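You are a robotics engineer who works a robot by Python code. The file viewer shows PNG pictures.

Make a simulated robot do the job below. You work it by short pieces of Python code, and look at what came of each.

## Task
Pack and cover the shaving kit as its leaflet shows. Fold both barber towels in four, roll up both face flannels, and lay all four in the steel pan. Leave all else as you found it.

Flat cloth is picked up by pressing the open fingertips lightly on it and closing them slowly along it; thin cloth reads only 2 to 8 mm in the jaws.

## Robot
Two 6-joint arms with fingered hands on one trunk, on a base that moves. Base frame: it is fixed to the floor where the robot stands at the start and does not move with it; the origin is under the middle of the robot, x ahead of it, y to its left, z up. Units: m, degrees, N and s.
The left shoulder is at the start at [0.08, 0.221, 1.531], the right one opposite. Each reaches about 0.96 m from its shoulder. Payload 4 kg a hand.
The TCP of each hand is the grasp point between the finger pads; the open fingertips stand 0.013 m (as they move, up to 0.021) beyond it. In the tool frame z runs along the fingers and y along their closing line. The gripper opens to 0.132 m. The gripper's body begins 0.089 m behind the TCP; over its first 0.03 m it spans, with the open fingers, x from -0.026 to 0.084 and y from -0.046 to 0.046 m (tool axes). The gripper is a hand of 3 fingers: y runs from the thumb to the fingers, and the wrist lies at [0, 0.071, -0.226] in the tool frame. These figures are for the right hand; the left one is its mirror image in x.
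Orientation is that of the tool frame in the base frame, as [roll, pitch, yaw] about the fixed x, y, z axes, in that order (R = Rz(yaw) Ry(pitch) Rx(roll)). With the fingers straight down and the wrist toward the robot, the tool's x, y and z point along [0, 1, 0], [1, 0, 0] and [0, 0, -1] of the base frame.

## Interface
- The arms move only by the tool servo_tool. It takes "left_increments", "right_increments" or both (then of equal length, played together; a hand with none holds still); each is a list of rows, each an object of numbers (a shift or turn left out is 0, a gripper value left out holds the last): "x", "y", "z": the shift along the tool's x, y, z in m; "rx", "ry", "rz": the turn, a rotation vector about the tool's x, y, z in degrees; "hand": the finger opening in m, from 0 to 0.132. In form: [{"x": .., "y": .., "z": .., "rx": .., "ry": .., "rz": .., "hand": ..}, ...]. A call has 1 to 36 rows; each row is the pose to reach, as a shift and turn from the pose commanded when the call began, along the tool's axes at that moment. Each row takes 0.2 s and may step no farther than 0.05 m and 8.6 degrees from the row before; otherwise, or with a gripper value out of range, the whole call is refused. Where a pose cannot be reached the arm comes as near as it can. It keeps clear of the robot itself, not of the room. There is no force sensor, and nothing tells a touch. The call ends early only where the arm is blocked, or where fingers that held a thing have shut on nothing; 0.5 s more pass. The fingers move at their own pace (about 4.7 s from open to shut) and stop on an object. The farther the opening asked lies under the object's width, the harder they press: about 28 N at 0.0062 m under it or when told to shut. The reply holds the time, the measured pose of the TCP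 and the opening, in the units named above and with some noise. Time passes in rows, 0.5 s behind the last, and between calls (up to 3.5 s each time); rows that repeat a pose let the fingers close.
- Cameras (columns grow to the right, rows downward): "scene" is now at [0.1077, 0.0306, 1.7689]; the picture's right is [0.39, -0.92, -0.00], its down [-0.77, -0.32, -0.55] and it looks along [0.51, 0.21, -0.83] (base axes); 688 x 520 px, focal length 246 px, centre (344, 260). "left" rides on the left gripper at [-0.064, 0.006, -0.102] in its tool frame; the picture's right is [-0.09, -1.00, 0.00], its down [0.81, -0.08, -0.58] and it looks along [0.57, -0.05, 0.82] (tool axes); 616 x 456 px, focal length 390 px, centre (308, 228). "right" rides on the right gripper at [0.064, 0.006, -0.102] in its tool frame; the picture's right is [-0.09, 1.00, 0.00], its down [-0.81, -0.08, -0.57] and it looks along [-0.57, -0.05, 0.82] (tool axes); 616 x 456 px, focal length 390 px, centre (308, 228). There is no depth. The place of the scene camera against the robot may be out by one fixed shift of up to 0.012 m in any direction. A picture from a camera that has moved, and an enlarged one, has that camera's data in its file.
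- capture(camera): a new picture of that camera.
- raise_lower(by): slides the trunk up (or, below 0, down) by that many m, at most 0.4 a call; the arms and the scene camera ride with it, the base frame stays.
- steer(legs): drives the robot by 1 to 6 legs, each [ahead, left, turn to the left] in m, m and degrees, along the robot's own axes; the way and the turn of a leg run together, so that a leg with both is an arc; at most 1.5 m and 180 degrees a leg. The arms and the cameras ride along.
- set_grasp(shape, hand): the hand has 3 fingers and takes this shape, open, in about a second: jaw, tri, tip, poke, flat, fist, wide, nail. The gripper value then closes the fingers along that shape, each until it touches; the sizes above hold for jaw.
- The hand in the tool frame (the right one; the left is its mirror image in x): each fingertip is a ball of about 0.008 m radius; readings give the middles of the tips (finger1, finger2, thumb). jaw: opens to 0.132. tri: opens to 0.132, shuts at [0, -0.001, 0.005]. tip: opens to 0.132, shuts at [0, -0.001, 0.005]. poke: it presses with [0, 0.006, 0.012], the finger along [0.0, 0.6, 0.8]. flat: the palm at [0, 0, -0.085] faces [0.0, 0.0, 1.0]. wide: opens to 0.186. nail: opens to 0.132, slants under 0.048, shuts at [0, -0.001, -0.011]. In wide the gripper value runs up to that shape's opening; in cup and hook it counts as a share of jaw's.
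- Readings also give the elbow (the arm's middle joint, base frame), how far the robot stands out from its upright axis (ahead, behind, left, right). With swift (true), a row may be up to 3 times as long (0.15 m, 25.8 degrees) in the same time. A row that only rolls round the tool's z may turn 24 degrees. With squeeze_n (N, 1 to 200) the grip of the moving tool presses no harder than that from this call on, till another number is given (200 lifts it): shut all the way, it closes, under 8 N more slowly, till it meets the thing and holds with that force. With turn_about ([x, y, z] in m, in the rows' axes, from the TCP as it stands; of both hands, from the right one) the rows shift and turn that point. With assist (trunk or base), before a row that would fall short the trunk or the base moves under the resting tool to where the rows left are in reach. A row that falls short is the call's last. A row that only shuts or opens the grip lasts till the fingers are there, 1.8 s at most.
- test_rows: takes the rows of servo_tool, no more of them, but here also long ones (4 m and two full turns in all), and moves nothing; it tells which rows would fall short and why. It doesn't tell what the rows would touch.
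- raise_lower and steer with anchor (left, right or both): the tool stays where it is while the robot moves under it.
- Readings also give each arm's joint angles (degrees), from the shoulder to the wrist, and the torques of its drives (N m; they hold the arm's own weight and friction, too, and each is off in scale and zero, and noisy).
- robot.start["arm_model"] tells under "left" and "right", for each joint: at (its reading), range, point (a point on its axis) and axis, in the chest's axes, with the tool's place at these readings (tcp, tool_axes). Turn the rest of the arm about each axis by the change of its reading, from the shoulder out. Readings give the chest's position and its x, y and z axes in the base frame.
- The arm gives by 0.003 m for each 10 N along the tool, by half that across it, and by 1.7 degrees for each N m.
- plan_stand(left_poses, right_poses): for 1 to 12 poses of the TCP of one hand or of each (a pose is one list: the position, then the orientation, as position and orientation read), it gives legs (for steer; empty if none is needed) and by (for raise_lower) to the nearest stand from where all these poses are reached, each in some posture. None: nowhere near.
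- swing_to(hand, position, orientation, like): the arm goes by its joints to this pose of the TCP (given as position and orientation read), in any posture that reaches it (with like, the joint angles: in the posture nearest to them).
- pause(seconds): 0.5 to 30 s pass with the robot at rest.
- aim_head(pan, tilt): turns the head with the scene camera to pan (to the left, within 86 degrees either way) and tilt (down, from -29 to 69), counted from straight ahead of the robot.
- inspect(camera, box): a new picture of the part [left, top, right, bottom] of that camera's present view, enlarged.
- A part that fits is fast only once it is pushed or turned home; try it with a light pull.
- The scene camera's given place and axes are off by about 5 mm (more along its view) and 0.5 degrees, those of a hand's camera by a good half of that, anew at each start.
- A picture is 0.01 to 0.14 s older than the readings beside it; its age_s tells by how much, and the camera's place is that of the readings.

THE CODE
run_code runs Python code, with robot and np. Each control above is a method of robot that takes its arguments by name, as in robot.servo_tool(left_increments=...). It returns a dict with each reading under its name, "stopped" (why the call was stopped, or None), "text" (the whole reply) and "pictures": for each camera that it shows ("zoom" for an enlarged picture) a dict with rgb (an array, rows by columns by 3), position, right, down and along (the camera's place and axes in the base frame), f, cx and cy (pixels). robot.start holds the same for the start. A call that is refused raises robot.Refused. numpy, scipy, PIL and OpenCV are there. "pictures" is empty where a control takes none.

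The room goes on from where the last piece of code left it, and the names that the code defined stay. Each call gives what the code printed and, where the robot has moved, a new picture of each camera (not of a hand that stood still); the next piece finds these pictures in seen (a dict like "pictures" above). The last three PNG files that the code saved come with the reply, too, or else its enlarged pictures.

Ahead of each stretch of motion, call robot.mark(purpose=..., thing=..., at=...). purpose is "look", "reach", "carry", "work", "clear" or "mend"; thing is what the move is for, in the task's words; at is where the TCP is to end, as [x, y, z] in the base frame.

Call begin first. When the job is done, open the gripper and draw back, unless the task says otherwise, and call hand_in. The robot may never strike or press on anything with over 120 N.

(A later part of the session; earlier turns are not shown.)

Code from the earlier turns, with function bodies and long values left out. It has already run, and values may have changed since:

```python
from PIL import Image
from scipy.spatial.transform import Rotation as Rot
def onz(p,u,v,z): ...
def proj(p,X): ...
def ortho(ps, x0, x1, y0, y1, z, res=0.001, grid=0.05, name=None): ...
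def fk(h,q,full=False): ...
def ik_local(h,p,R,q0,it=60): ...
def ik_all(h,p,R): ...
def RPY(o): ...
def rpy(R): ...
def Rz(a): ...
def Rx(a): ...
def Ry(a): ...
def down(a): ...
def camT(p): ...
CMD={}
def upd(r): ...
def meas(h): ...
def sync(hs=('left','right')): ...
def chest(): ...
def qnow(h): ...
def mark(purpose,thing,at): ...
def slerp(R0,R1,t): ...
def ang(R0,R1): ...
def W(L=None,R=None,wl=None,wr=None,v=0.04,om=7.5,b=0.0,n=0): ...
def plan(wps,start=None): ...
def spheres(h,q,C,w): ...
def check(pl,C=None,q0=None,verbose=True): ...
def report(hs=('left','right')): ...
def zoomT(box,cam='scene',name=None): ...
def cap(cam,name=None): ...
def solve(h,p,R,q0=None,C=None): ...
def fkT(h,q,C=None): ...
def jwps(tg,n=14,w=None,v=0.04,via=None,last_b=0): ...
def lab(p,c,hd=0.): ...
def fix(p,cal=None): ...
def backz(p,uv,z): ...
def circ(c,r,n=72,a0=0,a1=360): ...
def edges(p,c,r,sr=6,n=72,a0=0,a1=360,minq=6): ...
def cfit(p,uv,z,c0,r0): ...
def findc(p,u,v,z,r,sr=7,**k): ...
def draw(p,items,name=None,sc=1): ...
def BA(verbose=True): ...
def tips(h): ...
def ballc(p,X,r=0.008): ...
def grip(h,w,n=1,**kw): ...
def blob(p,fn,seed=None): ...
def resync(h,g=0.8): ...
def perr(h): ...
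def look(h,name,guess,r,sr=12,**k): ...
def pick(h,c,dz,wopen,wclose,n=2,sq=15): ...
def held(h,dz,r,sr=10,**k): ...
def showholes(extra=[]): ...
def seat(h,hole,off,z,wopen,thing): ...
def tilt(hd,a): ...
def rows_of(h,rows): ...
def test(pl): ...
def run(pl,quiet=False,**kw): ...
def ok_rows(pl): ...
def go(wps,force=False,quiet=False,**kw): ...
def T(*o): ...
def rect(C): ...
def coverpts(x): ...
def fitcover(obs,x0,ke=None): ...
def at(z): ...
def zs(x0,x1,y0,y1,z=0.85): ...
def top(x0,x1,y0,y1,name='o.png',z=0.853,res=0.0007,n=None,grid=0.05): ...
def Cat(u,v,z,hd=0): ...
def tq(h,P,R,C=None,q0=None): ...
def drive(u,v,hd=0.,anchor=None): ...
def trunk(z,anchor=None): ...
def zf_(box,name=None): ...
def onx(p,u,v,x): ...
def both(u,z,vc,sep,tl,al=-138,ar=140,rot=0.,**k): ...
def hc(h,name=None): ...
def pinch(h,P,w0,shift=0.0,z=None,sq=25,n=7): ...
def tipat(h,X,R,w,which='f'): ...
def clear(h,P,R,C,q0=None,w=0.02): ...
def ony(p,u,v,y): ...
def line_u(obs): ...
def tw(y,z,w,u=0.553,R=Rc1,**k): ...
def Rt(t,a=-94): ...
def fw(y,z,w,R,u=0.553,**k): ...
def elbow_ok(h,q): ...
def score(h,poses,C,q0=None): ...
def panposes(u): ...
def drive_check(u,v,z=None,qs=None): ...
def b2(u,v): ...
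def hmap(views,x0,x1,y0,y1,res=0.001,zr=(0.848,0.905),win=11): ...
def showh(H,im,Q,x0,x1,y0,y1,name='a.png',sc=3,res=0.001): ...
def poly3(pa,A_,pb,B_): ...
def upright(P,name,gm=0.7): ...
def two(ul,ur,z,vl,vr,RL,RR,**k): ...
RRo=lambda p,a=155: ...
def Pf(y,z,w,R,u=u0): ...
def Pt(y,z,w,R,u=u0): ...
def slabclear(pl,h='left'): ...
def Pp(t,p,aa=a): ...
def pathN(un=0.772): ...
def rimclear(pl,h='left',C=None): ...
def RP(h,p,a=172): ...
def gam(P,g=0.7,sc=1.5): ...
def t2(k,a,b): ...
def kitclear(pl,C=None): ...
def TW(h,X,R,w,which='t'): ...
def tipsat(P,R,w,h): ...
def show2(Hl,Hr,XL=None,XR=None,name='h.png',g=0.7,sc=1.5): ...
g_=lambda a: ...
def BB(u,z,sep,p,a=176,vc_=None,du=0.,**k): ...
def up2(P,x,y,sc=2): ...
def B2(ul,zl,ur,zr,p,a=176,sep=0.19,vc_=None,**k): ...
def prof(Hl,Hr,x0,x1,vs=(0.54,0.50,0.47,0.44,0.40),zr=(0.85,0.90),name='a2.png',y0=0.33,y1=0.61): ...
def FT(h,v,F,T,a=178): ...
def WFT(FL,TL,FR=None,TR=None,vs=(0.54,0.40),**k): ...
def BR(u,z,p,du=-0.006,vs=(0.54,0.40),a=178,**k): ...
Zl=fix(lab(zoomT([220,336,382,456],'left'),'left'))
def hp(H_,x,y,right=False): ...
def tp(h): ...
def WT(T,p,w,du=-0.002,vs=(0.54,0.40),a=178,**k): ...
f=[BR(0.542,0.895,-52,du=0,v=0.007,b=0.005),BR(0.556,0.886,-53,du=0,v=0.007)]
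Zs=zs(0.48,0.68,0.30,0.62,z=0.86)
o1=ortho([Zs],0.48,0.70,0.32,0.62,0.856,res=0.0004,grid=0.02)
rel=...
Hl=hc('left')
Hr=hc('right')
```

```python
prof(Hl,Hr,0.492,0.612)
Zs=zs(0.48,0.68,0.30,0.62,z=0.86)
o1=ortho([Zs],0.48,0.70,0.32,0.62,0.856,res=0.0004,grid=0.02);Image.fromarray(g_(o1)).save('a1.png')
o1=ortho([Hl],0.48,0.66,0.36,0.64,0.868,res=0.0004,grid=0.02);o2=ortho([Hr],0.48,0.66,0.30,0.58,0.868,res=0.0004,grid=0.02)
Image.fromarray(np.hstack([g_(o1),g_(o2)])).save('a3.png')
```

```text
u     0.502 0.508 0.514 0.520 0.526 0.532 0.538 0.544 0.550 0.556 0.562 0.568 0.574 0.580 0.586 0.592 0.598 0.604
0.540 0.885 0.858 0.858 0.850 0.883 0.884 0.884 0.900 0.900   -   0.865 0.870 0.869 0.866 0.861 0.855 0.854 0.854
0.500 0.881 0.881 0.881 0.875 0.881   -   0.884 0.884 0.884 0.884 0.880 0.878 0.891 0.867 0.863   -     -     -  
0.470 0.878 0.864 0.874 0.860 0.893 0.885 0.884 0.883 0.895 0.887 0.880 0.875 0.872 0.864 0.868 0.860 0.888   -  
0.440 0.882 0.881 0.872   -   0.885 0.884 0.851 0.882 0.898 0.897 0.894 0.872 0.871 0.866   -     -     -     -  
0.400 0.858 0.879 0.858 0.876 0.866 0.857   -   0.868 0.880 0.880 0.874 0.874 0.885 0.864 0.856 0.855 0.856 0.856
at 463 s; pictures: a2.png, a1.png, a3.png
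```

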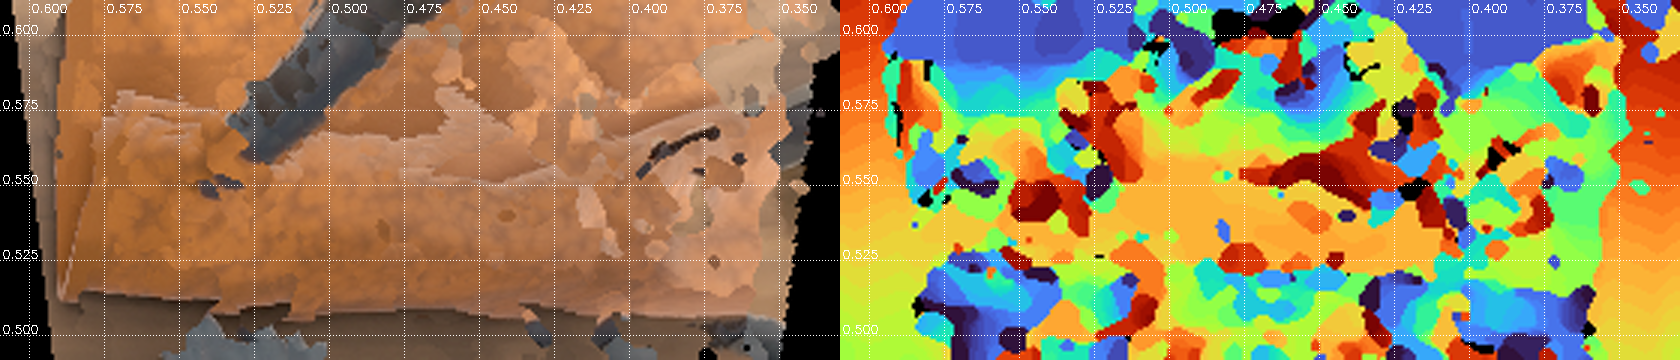

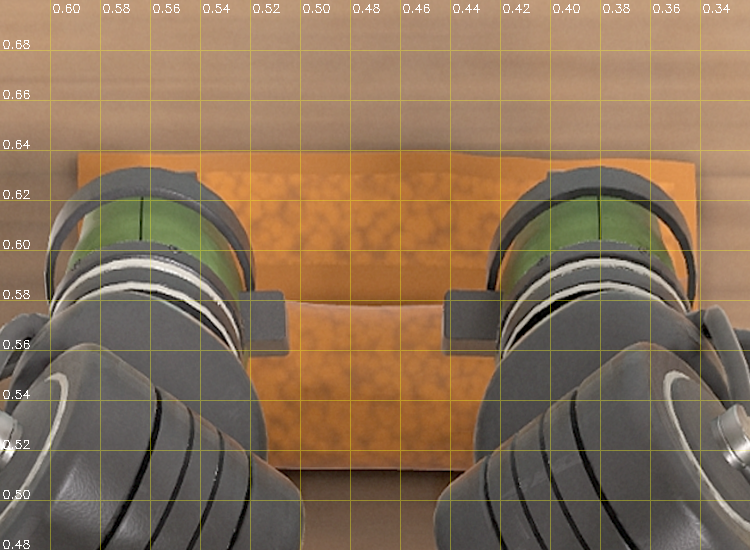

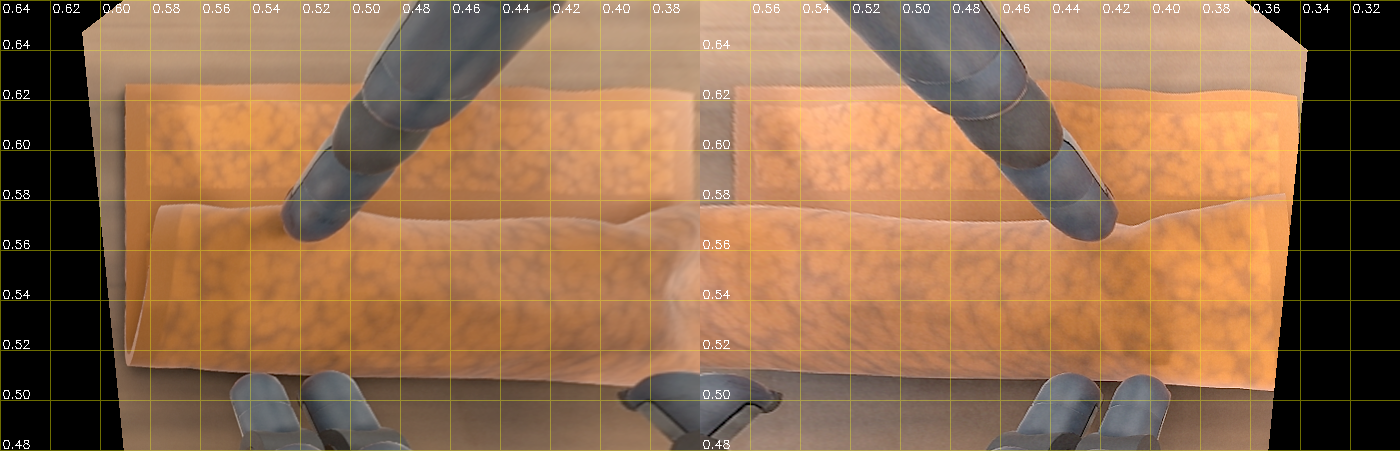

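```python
w1=[WFT((0.498,0.870),(0.545,0.884),(0.495,0.870),(0.542,0.884),v=0.011),WFT((0.499,0.8594),(0.545,0.8705),(0.496,0.8594),(0.542,0.8705),v=0.006)]
w2=[WFT((0.513,0.8604),(0.540,0.8700),(0.510,0.8604),(0.537,0.8700),n=5),W(wl=0.0,wr=0.0,n=3)]
mark('reach','orange face flannel',w1[-1]['left'][0])
go(w1,quiet=True);report()
go(w2,quiet=True,squeeze_n=25);report()
Hl=hc('left');Hr=hc('right');show2(Hl,Hr)
```

```text
left p [0.5222 0.5404 0.8693] err mm [ 1.2  0.4 -0. ] deg 0.1 w 0.0312 q [ -32  -16  113  -32  -54 -138]
right p [0.5185 0.4    0.8695] err mm [0.5 0.  0.2] deg 0.1 w 0.0305 q [ -34  -15  113  -34  -56 -135]
left p [0.5258 0.54   0.8688] err mm [ 0.7  0.  -0.7] deg 0.2 w 0.015 q [ -33  -18  112  -39  -50 -131]
right p [0.5226 0.4007 0.8696] err mm [0.5 0.7 0.1] deg 0.2 w 0.0147 q [ -36  -17  112  -41  -52 -129]
at 467 s; pictures: scene, right, left, h.png
```

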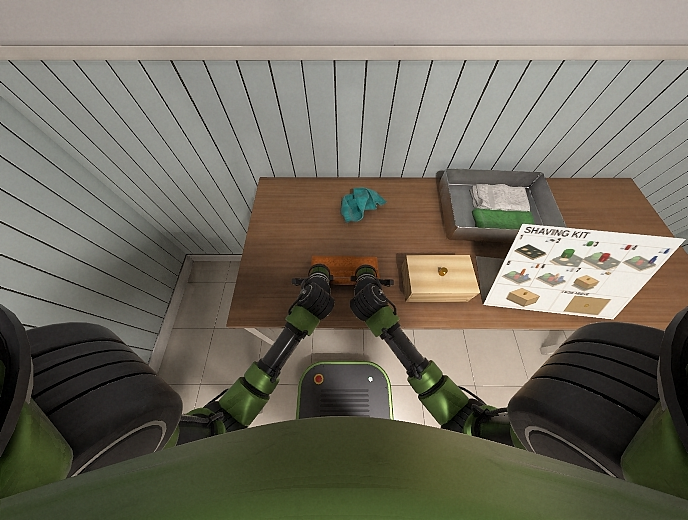

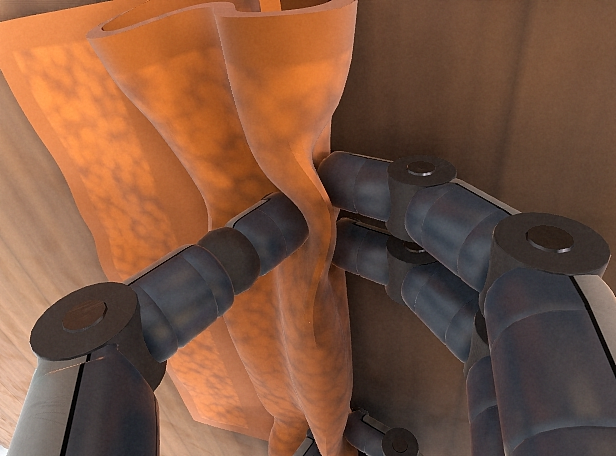

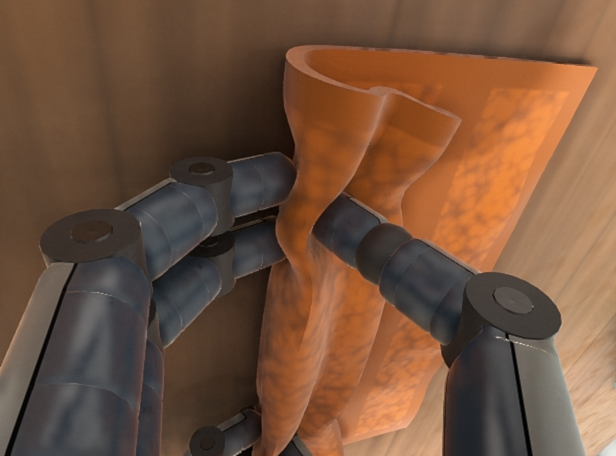

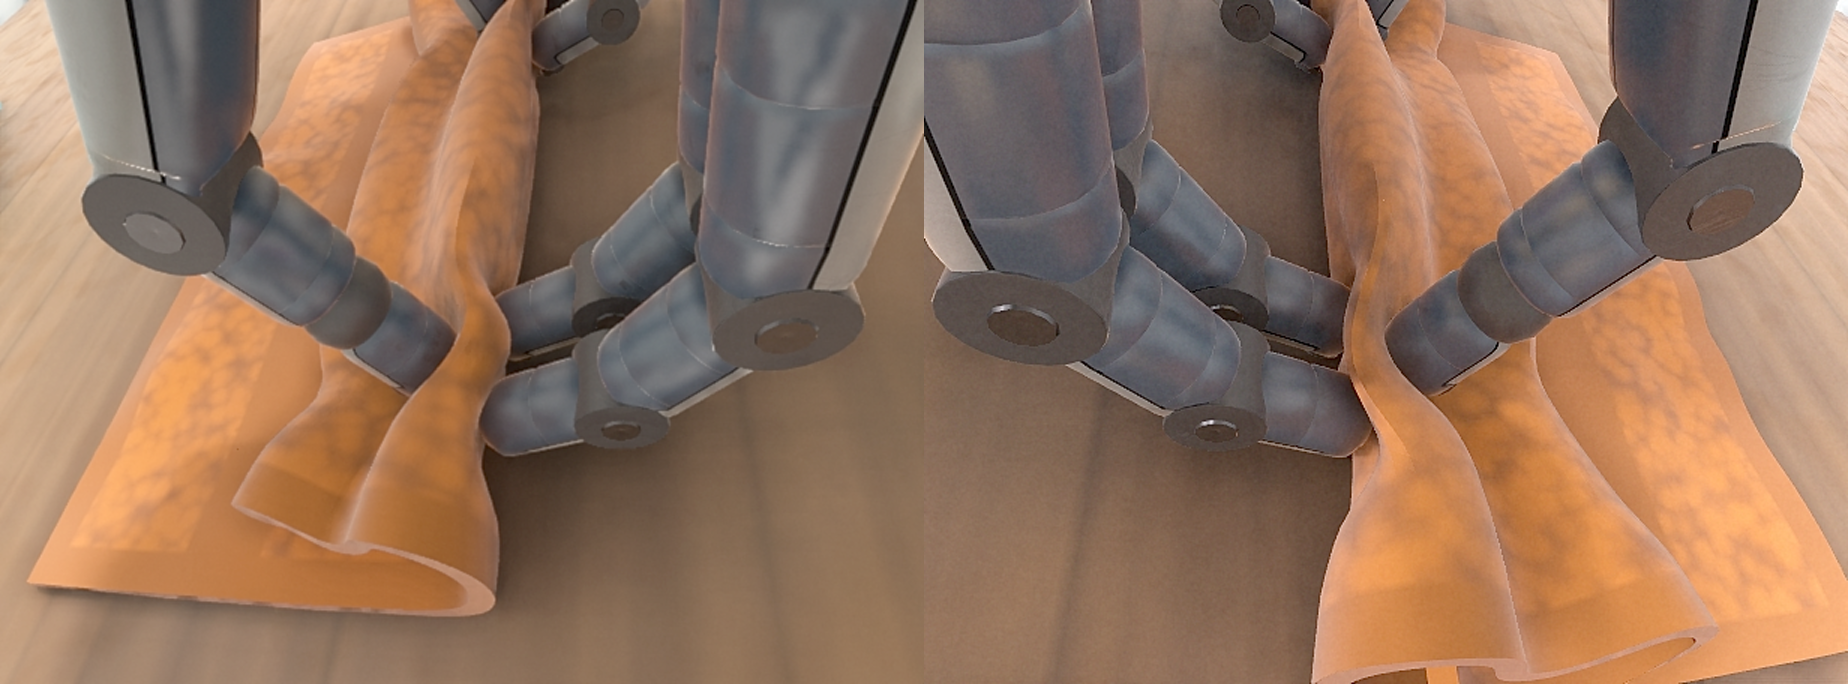

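```python
f=[BR(0.528,0.893,-8,du=-0.003,v=0.012,b=0.008),BR(0.538,0.909,-36,du=-0.003,v=0.010,b=0.006),BR(0.566,0.906,-49,du=-0.003,v=0.009,b=0.008),BR(0.593,0.890,-52,du=-0.003,v=0.008)]
mark('work','orange face flannel',f[-1]['left'][0])
go(f)
Hl=hc('left');Hr=hc('right');show2(Hl,Hr)
Zs=zs(0.48,0.68,0.30,0.62,z=0.86)
o1=ortho([Zs],0.48,0.70,0.32,0.62,0.856,res=0.0004,grid=0.02);Image.fromarray(g_(o1)).save('a2.png')
```

```text
left rows 15 ikerr 0.0002@0 qmin [ -30  -14   49  -29 -103 -164] qmax [ -15   35  113    2  -57 -141] dq 8.0 leaf 0.511 tab 0.065
right rows 15 ikerr 0.0001@0 qmin [ -33  -13   49  -31 -103 -163] qmax [ -16   35  112    2  -58 -139] dq 8.0 leaf 0.322 tab 0.065
arm-arm 0.025
left p [0.5941 0.5393 0.89  ] err mm [ 1.1 -0.7  0. ] deg 0.1 w 0.0125 q [ -15   34   52    2  -98 -164]
right p [0.591  0.4009 0.8895] err mm [ 1.   0.9 -0.5] deg 0.3 w 0.0115 q [ -16   34   52    2  -98 -162]
at 471 s; pictures: scene, right, left, h.png, a2.png
```

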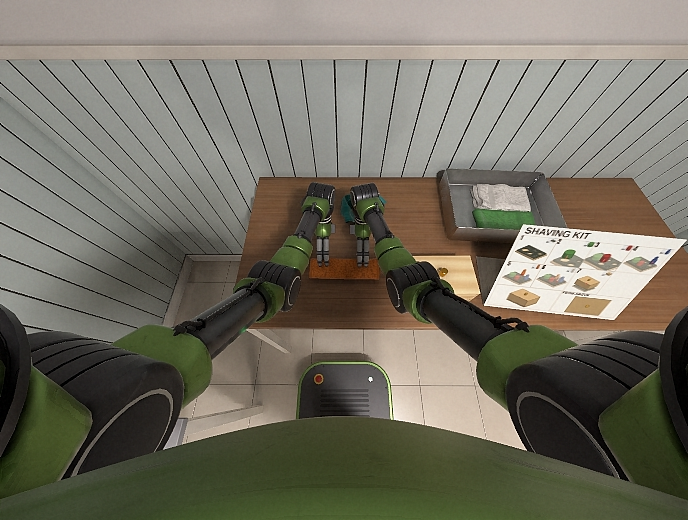

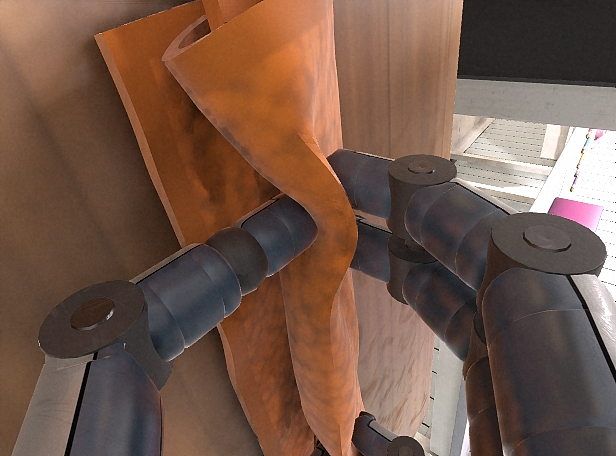

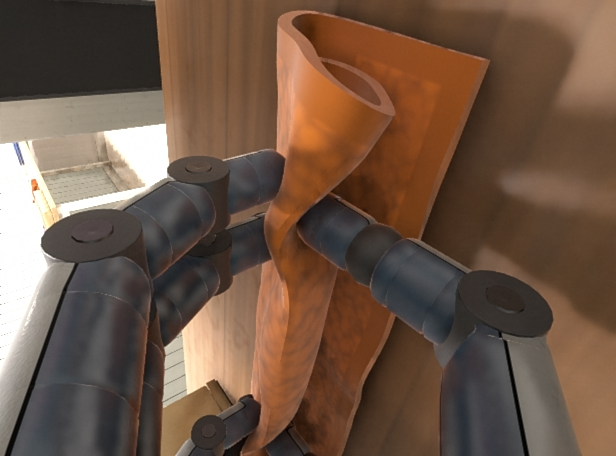

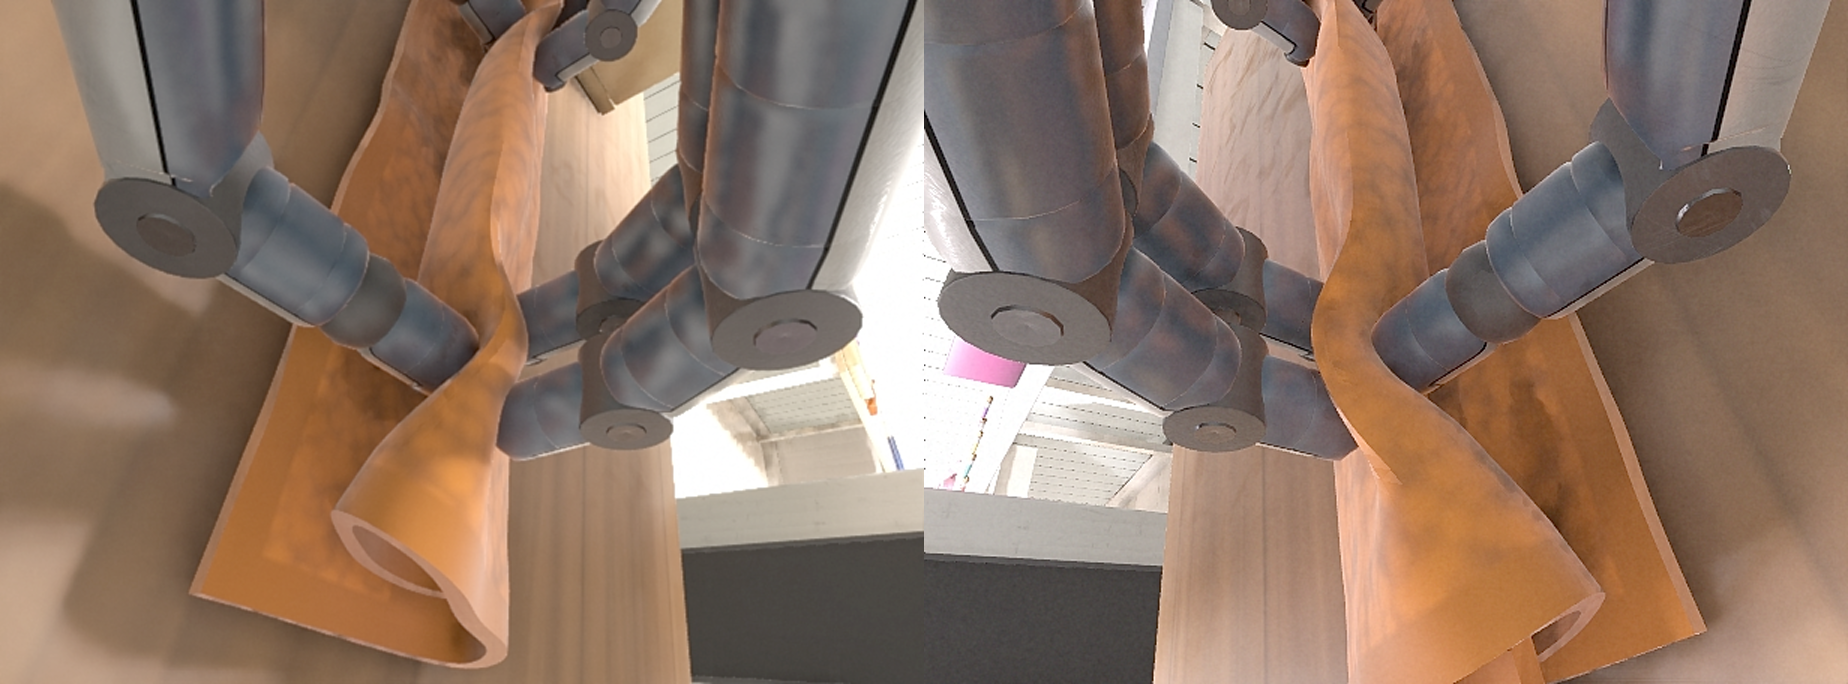

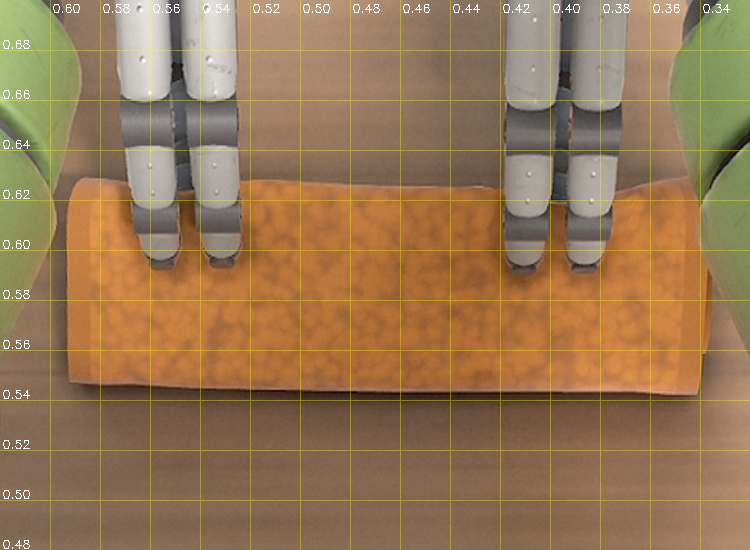

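```python
def RtR(t,a=87,p=0): return Ry(-p)@tilt(a,t)@down(a)
P_=[([0.858,0.018,0.878],RtR(32)),([0.856,-0.032,0.882],RtR(22)),([0.856,-0.02,0.97],RtR(45)),([0.84,0.05,1.03],RtR(60,90))]
for st in [(0.22,0.42,1.44),(0.22,0.46,1.44),(0.25,0.46,1.44),(0.25,0.42,1.46),(0.25,0.46,1.47),(0.22,0.38,1.46),(0.25,0.5,1.44),(0.22,0.42,1.47)]:
    C=Cat(*st);q0=[20,40,50,-10,-80,-100];o=[]
    for P,R in P_:
        q,e,d=clear('right',np.array(P),R,C,q0=q0);q0=q;o.append('e%.3f d%.3f J4 %d J6 %d'%(e,d,q[2],q[4]))
    print(st,' | '.join(o))
print(rimclear({'right':[(np.array(P),R,w) for (P,R),w in zip(P_+P_[:2],[0.02]*4+[0.05]*2)]},h='right'))
```

```text
(0.22, 0.42, 1.44) e0.000 d0.044 J4 43 J6 -81 | e0.000 d0.042 J4 44 J6 -79 | e0.000 d0.048 J4 42 J6 -92 | e0.000 d0.039 J4 56 J6 -107
(0.22, 0.46, 1.44) e0.000 d0.066 J4 33 J6 -76 | e0.000 d0.065 J4 34 J6 -73 | e0.000 d0.083 J4 27 J6 -85 | e0.000 d0.061 J4 46 J6 -104
(0.25, 0.46, 1.44) e0.000 d0.059 J4 48 J6 -82 | e0.000 d0.056 J4 48 J6 -79 | e0.000 d0.054 J4 44 J6 -93 | e0.000 d0.048 J4 57 J6 -110
(0.25, 0.42, 1.46) e0.000 d0.047 J4 50 J6 -82 | e0.000 d0.044 J4 51 J6 -80 | e0.000 d0.044 J4 51 J6 -94 | e0.000 d0.039 J4 62 J6 -109
(0.25, 0.46, 1.47) e0.000 d0.071 J4 39 J6 -76 | e0.000 d0.069 J4 40 J6 -73 | e0.000 d0.077 J4 37 J6 -87 | e0.000 d0.065 J4 52 J6 -105
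(0.22, 0.38, 1.46) e0.000 d0.034 J4 45 J6 -80 | e0.000 d0.033 J4 46 J6 -79 | e0.000 d0.041 J4 48 J6 -93 | e0.000 d0.033 J4 60 J6 -106
(0.25, 0.5, 1.44) e0.000 d0.078 J4 38 J6 -77 | e0.000 d0.076 J4 38 J6 -74 | e0.000 d0.089 J4 28 J6 -86 | e0.000 d0.071 J4 47 J6 -106
(0.22, 0.42, 1.47) e0.000 d0.062 J4 33 J6 -73 | e0.000 d0.061 J4 35 J6 -72 | e0.000 d0.074 J4 34 J6 -86 | e0.000 d0.058 J4 50 J6 -103
[(0.006, 8), (0.055, 6), (0.058, 8), (0.065, 9), (-0.002, 6), (0.041, 6)]
at 471 s; pictures: none, as the robot has not moved
```

```python
print(tp('left'),tp('right'))
rel=[WT((0.600,0.8745),-52,0.030,du=-0.003,n=4),WT((0.628,0.876),-47,0.036,du=-0.003,v=0.009,b=0.006),WT((0.628,0.915),-25,0.046,du=-0.003,vs=(0.55,0.40),v=0.015,b=0.012),
     W(L=([0.61,0.66,0.98],RP('left',-5,160)),R=([0.588,0.445,0.935],RP('right',-5,178)),wl=0.04,wr=0.07,v=0.028,b=0.015),
     W(L=([0.61,0.70,1.01],RP('left',0,150)),R=([0.578,0.468,0.925],RP('right',4,178)),wr=0.088,n=3)]
pl=plan(rel);print(kitclear(pl))
mark('reach','orange face flannel',[0.578,0.468,0.864])
go(rel)
Hl=hc('left');Hr=hc('right');show2(Hl,Hr)
Zs=zs(0.48,0.68,0.30,0.62,z=0.86)
o1=ortho([Zs],0.48,0.70,0.32,0.62,0.856,res=0.0004,grid=0.02);o2=ortho([Hr],0.48,0.70,0.32,0.62,0.865,res=0.0004,grid=0.02);Image.fromarray(np.hstack([g_(o1),g_(o2)])).save('a2.png')
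```

```text
(array([0.5835, 0.8967]), array([0.5988, 0.8846])) (array([0.5809, 0.8961]), array([0.5959, 0.8844]))
0.079
left rows 17 ikerr 0.0001@5 qmin [ -16    7   52  -20  -99 -164] qmax [  -3   34  118    2  -89 -153] dq 13.0 leaf 0.521 tab 0.066
right rows 17 ikerr 0.0001@5 qmin [ -35    4   52  -26  -99 -162] qmax [ -16   34  106    2  -73 -143] dq 13.0 leaf 0.320 tab 0.066
arm-arm 0.023
left p [0.6104 0.7003 1.0103] err mm [0.4 0.3 0.3] deg 0.2 w 0.0387 q [  -3    6  118  -21  -90 -153]
right p [0.5783 0.4688 0.9255] err mm [0.3 0.8 0.5] deg 0.2 w 0.0897 q [ -35    3  106  -26  -73 -143]
at 475 s; pictures: scene, right, left, h.png, a2.png
```

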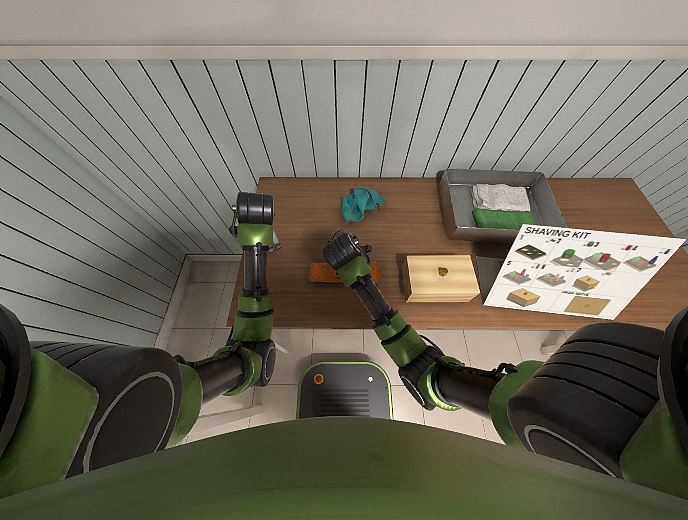

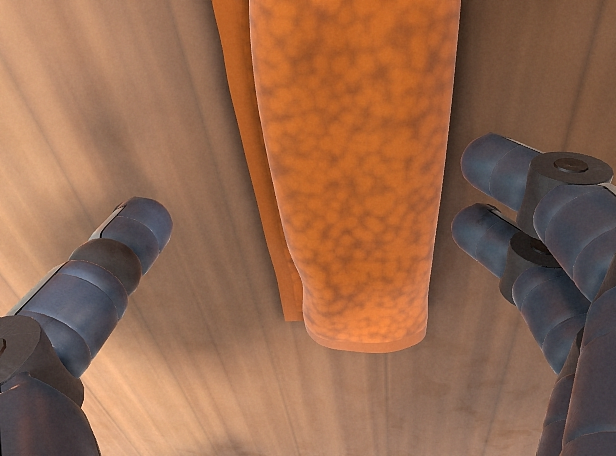

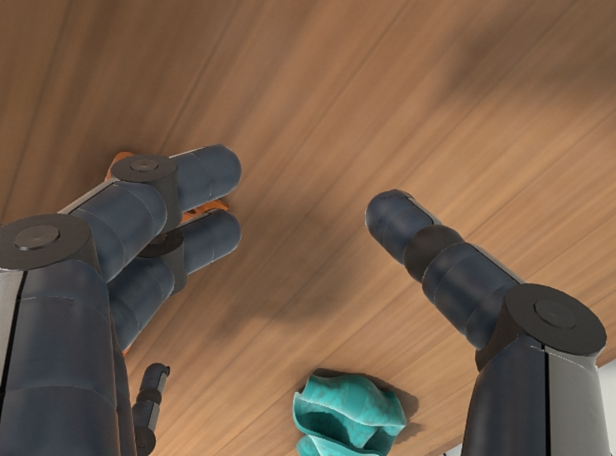

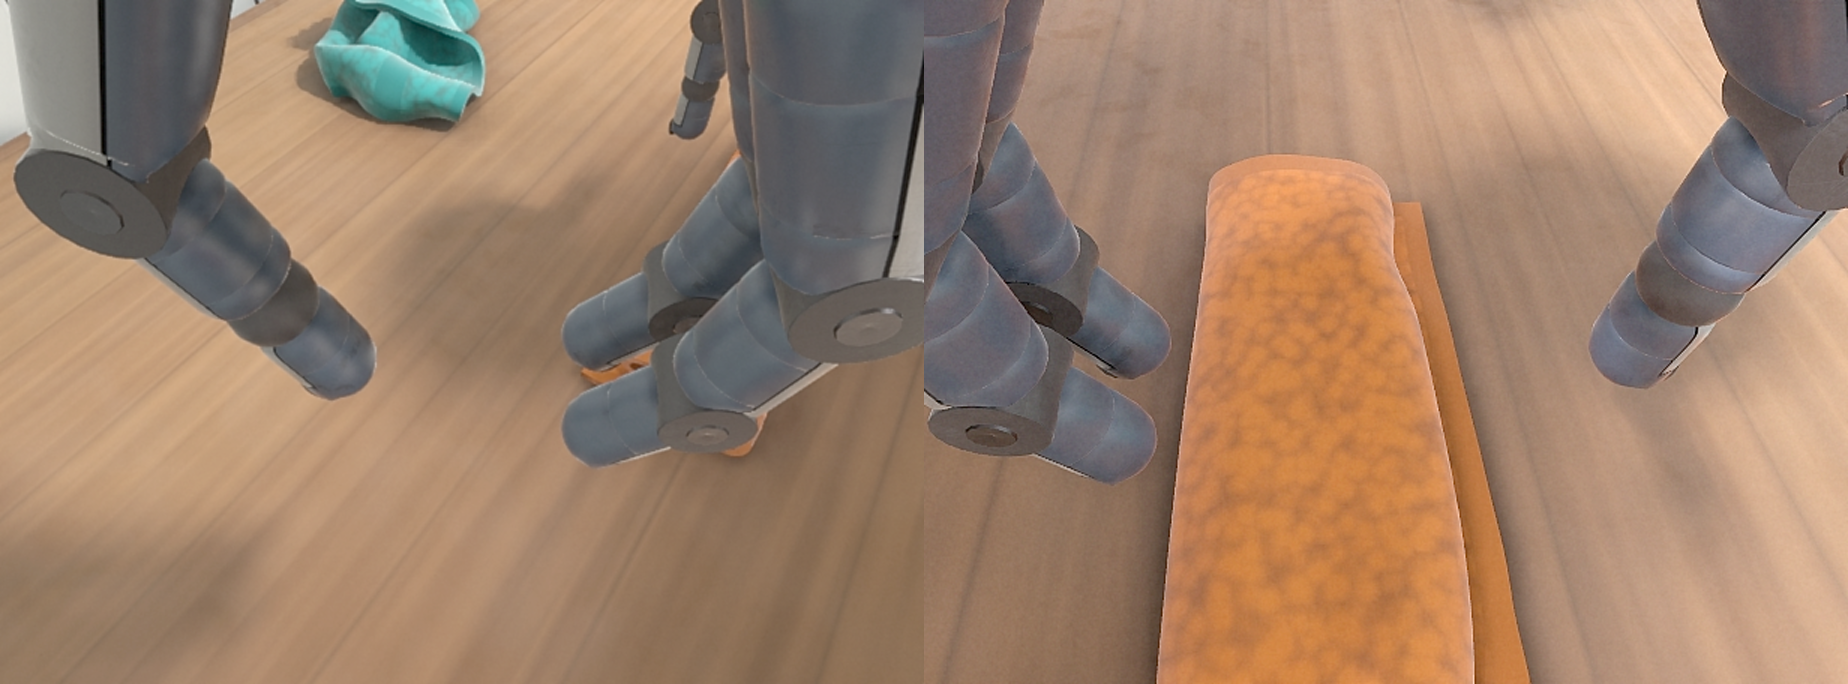

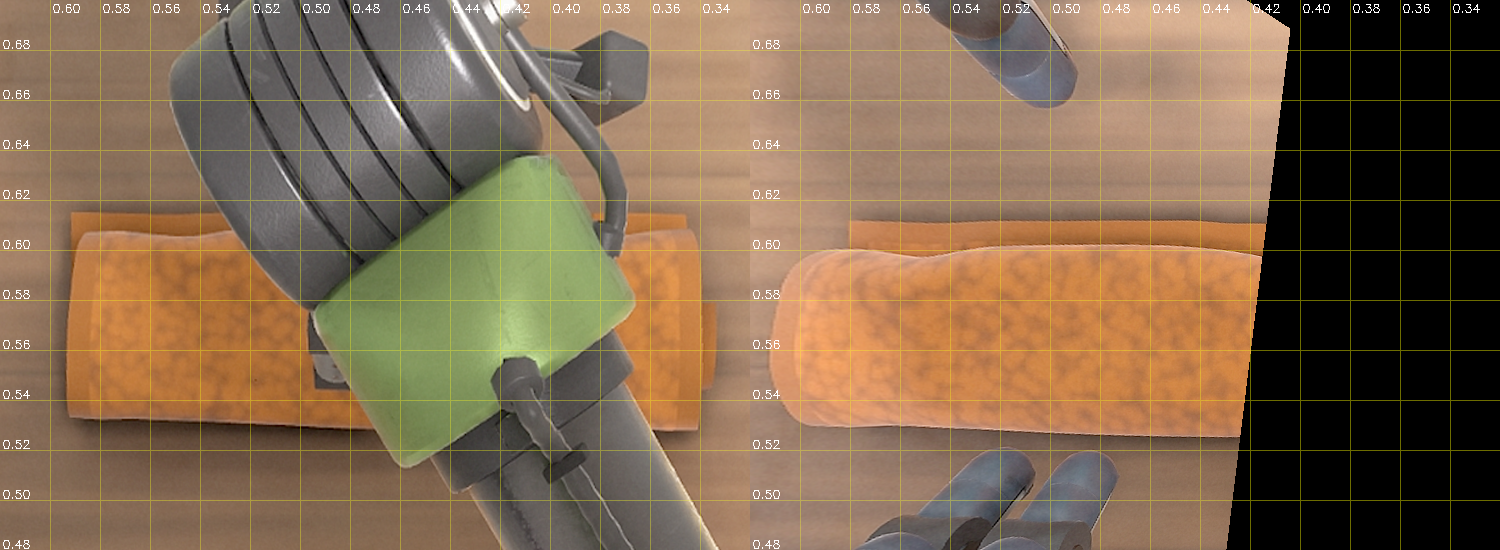

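```python
Rl=tilt(-90,38)@down(-176)
wl_=[W(L=([0.568,0.665,0.895],Rl),wl=0.08,v=0.025)]
pl=plan(wl_);print(check(pl))
mark('look','orange face flannel',wl_[-1]['left'][0])
go(wl_,quiet=True)
Hl=hc('left');uv=proj(Hl,np.array([0.565,0.585,0.867]));print(uv)
Zl=fix(lab(zoomT([uv[0]-120,uv[1]-89,uv[0]+120,uv[1]+89],'left'),'left'));upright(Zl,'a1.png',gm=0.55)
```

```text
left rows 7 ikerr 0.0774@6 qmin [   0   -4  103  -12  -85 -172] qmax [  19    4  119   42  -69 -155] dq 9.0 leaf 0.656 tab 0.065
arm-arm 0.109
False
left rows 7 ikerr 0.0774@6 qmin [   0   -4  103  -12  -85 -172] qmax [  19    4  119   42  -69 -155] dq 9.0 leaf 0.656 tab 0.065
arm-arm 0.109
Traceback (most recent call last):
  File "code186", line 5, in <module>
    go(wl_,quiet=True)
    ~~^^^^^^^^^^^^^^^^
  File "code35", line 24, in go
    check(pl);raise RuntimeError('not in reach')
              ^^^^^^^^^^^^^^^^^^^^^^^^^^^^^^^^^^
RuntimeError: not in reach
at 475 s; pictures: none, as the robot has not moved
```

```python
def lookpose(h,cam,target,roll):
    sx=-1 if h=='left' else 1
    al=np.array([-sx*0.57,-0.05,0.82]);al/=np.linalg.norm(al);d=np.array(target,float)-cam;d/=np.linalg.norm(d)
    R0=Rot.align_vectors([d,[-1,0,0]],[al,[0,1,0]],weights=[100,1])[0].as_matrix()
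    R=Rot.from_rotvec(d*np.radians(roll)).as_matrix()@R0
    return np.array(cam)-R@np.array([sx*0.064,0.006,-0.102]),R
for roll in (-60,-45,-30,-15,15,30,45,60):
    P,R=lookpose('left',np.array([0.565,0.77,0.945]),[0.565,0.585,0.867],roll)
    q,e=solve('left',P,R);print(roll,P.round(3),q.round(),round(e,3),'ang',round(ang(CMD['left'][1],R)),'tip z',tipsat(P,R,0.07,'left')[:,2].min().round(3))
```

```text
-60 [0.56  0.66  0.896] [  12.   17.   77.   18. -102. -146.] 0.0 ang 57 tip z 0.858
-45 [0.561 0.661 0.894] [  12.   11.   87.   20.  -95. -155.] 0.0 ang 48 tip z 0.863
-30 [0.562 0.661 0.894] [  13.    6.   95.   24.  -87. -164.] 0.0 ang 43 tip z 0.87
-15 [0.564 0.661 0.893] [  14.    1.  101.   30.  -78. -172.] 0.02 ang 42 tip z 0.879
15 [0.567 0.661 0.893] [  20.   -6.  104.   52.  -66. -172.] 0.199 ang 53 tip z 0.874
30 [0.568 0.661 0.894] [  25.   -5.  101.   66.  -66. -172.] 0.308 ang 63 tip z 0.866
45 [0.569 0.661 0.895] [  29.   -2.   95.   80.  -72. -172.] 0.412 ang 75 tip z 0.86
60 [0.57  0.66  0.896] [  33.    4.   84.   92.  -80. -172.] 0.508 ang 88 tip z 0.858
at 475 s; pictures: none, as the robot has not moved
```

```python
P,R=lookpose('left',np.array([0.565,0.775,0.95]),[0.565,0.585,0.867],-30)
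wl_=[W(L=(P,R),wl=0.06,v=0.025)]
mark('look','orange face flannel',P)
go(wl_)
Hl=hc('left');uv=proj(Hl,np.array([0.565,0.585,0.867]));print(uv)
Zl=fix(lab(zoomT([uv[0]-120,uv[1]-89,uv[0]+120,uv[1]+89],'left'),'left'));upright(Zl,'a1.png',gm=0.55)
```

```text
left rows 6 ikerr 0.0000@5 qmin [   0    5   95  -12  -89 -164] qmax [  13    6  116   23  -88 -154] dq 8.0 leaf 0.668 tab 0.079
arm-arm 0.108
left p [0.5622 0.6673 0.8979] err mm [0.  0.7 0.6] deg 0.2 w 0.0597 q [  14    6   96   23  -88 -164]
[303.7131 231.4238]
at 476 s; pictures: scene, left, a1.png
```

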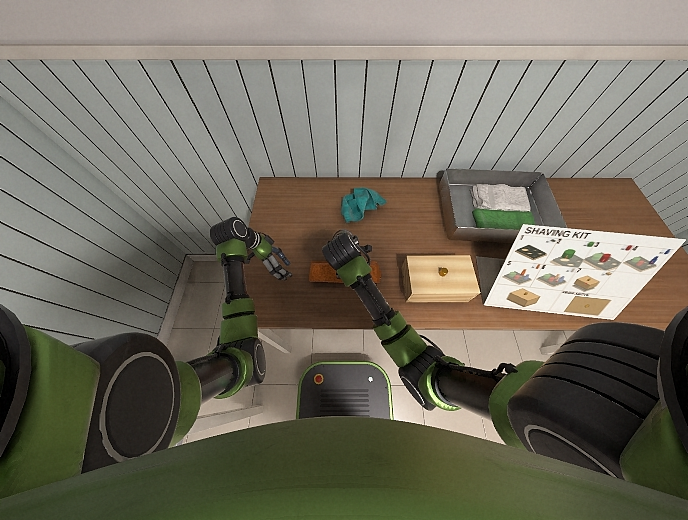

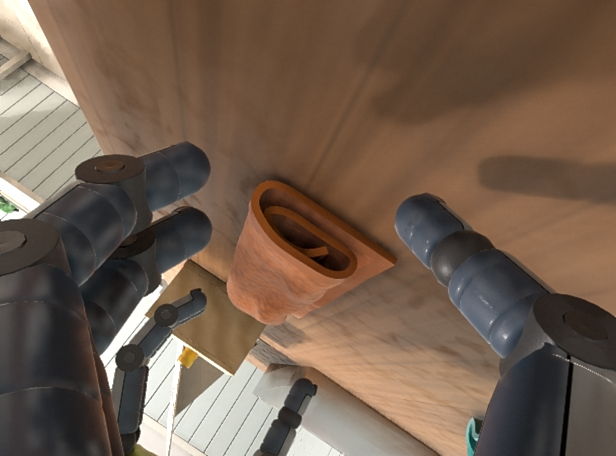

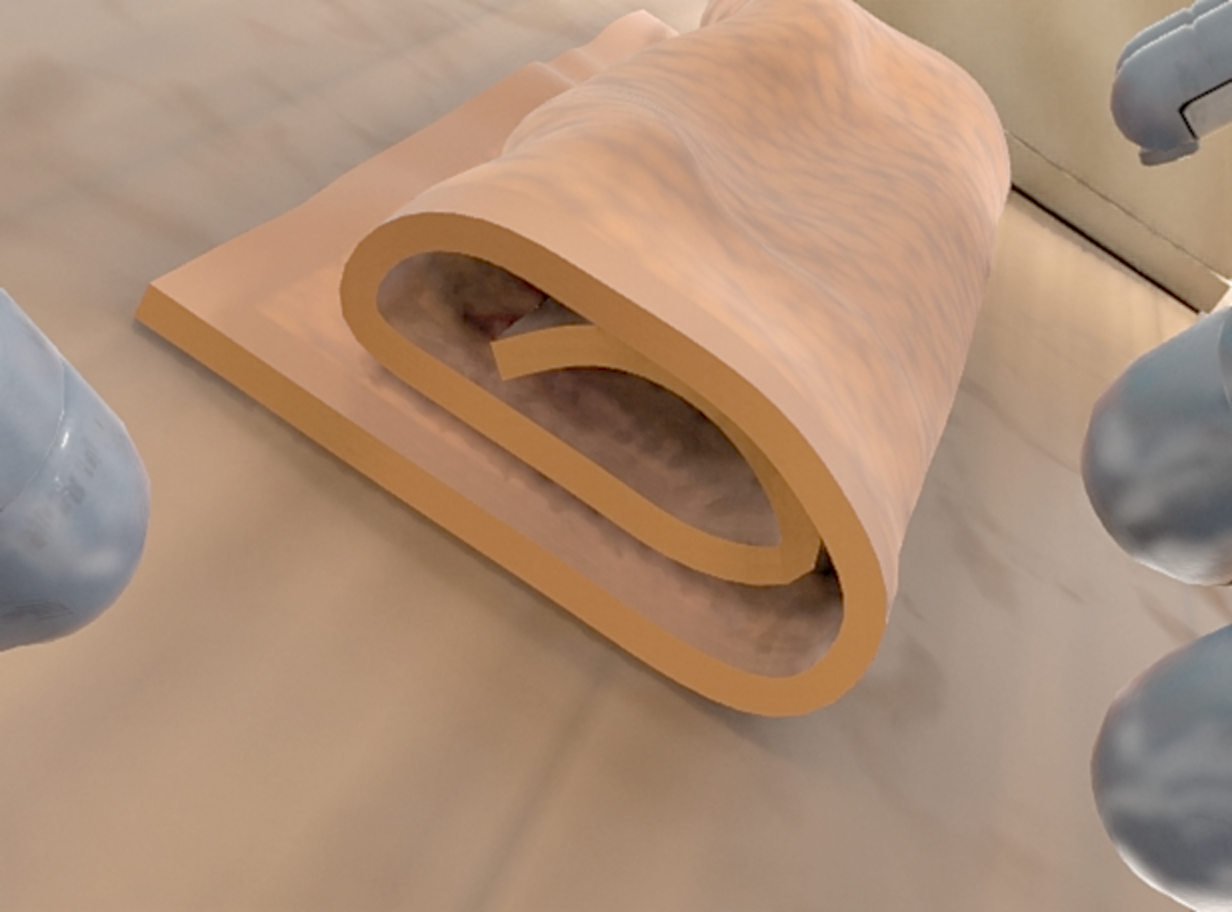

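```python
def WF(F,p,w,du=-0.003,vs=(0.535,0.395),a=178,**k):
    "fingertips' middle at F=(u,z), pitch p, opening w, both hands"
    RL_,RR_=RP('left',p,a),RP('right',p,a)
    return W(L=(tipat('left',[F[0],vs[0],F[1]],RL_,w,'f'),RL_),R=(tipat('right',[F[0]+du,vs[1],F[1]],RR_,w,'f'),RR_),wl=w,wr=w,**k)
s0=[W(L=([0.563,0.62,0.935],tilt(-90,18)@RP('left',12,172)),R=([0.57,0.41,0.935],RP('right',16,178)),wl=0.05,wr=0.06,v=0.022,b=0.015),WF((0.548,0.902),28,0.04,v=0.022,b=0.004),WF((0.548,0.880),28,0.04,v=0.008)]
s1=[WF((0.608,0.880),28,0.04,v=0.008)]
pl=plan(s0+s1);print(check(pl),kitclear(pl))
mark('reach','orange face flannel',s0[-1]['left'][0])
go(s0,quiet=True);report()
show2(hc('left'),hc('right'),name='a1.png')
mark('work','orange face flannel',s1[-1]['left'][0])
go(s1,quiet=True);report()
Hl=hc('left');Hr=hc('right');show2(Hl,Hr)
Zs=zs(0.48,0.72,0.30,0.62,z=0.86)
o1=ortho([Zs],0.48,0.74,0.32,0.62,0.856,res=0.0004,grid=0.02);Image.fromarray(g_(o1)).save('a2.png')
```

```text
left rows 20 ikerr 0.0002@11 qmin [ -33  -16  102  -49  -83 -164] qmax [  11    2  122   21  -40 -125] dq 14.0 leaf 0.509 tab 0.093
right rows 20 ikerr 0.0002@11 qmin [ -34  -16  104  -50  -71 -144] qmax [ -27    1  116  -27  -40 -124] dq 5.0 leaf 0.324 tab 0.103
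arm-arm 0.027
True 0.058
left p [0.5708 0.5355 0.8978] err mm [ 0.4 -0.5  0.2] deg 0.3 w 0.0423 q [ -33  -16  111  -49  -43 -125]
right p [0.5675 0.3943 0.8984] err mm [0.1 0.3 0.8] deg 0.2 w 0.04 q [ -34  -16  112  -50  -44 -124]
left p [0.6303 0.5361 0.8978] err mm [-0.   0.1  0.2] deg 0.2 w 0.0423 q [ -27   -8  104  -43  -40 -132]
right p [0.6272 0.3947 0.8984] err mm [-0.1  0.6  0.8] deg 0.3 w 0.0403 q [ -28   -8  105  -44  -41 -131]
at 481 s; pictures: scene, right, left, a1.png, h.png, a2.png
```

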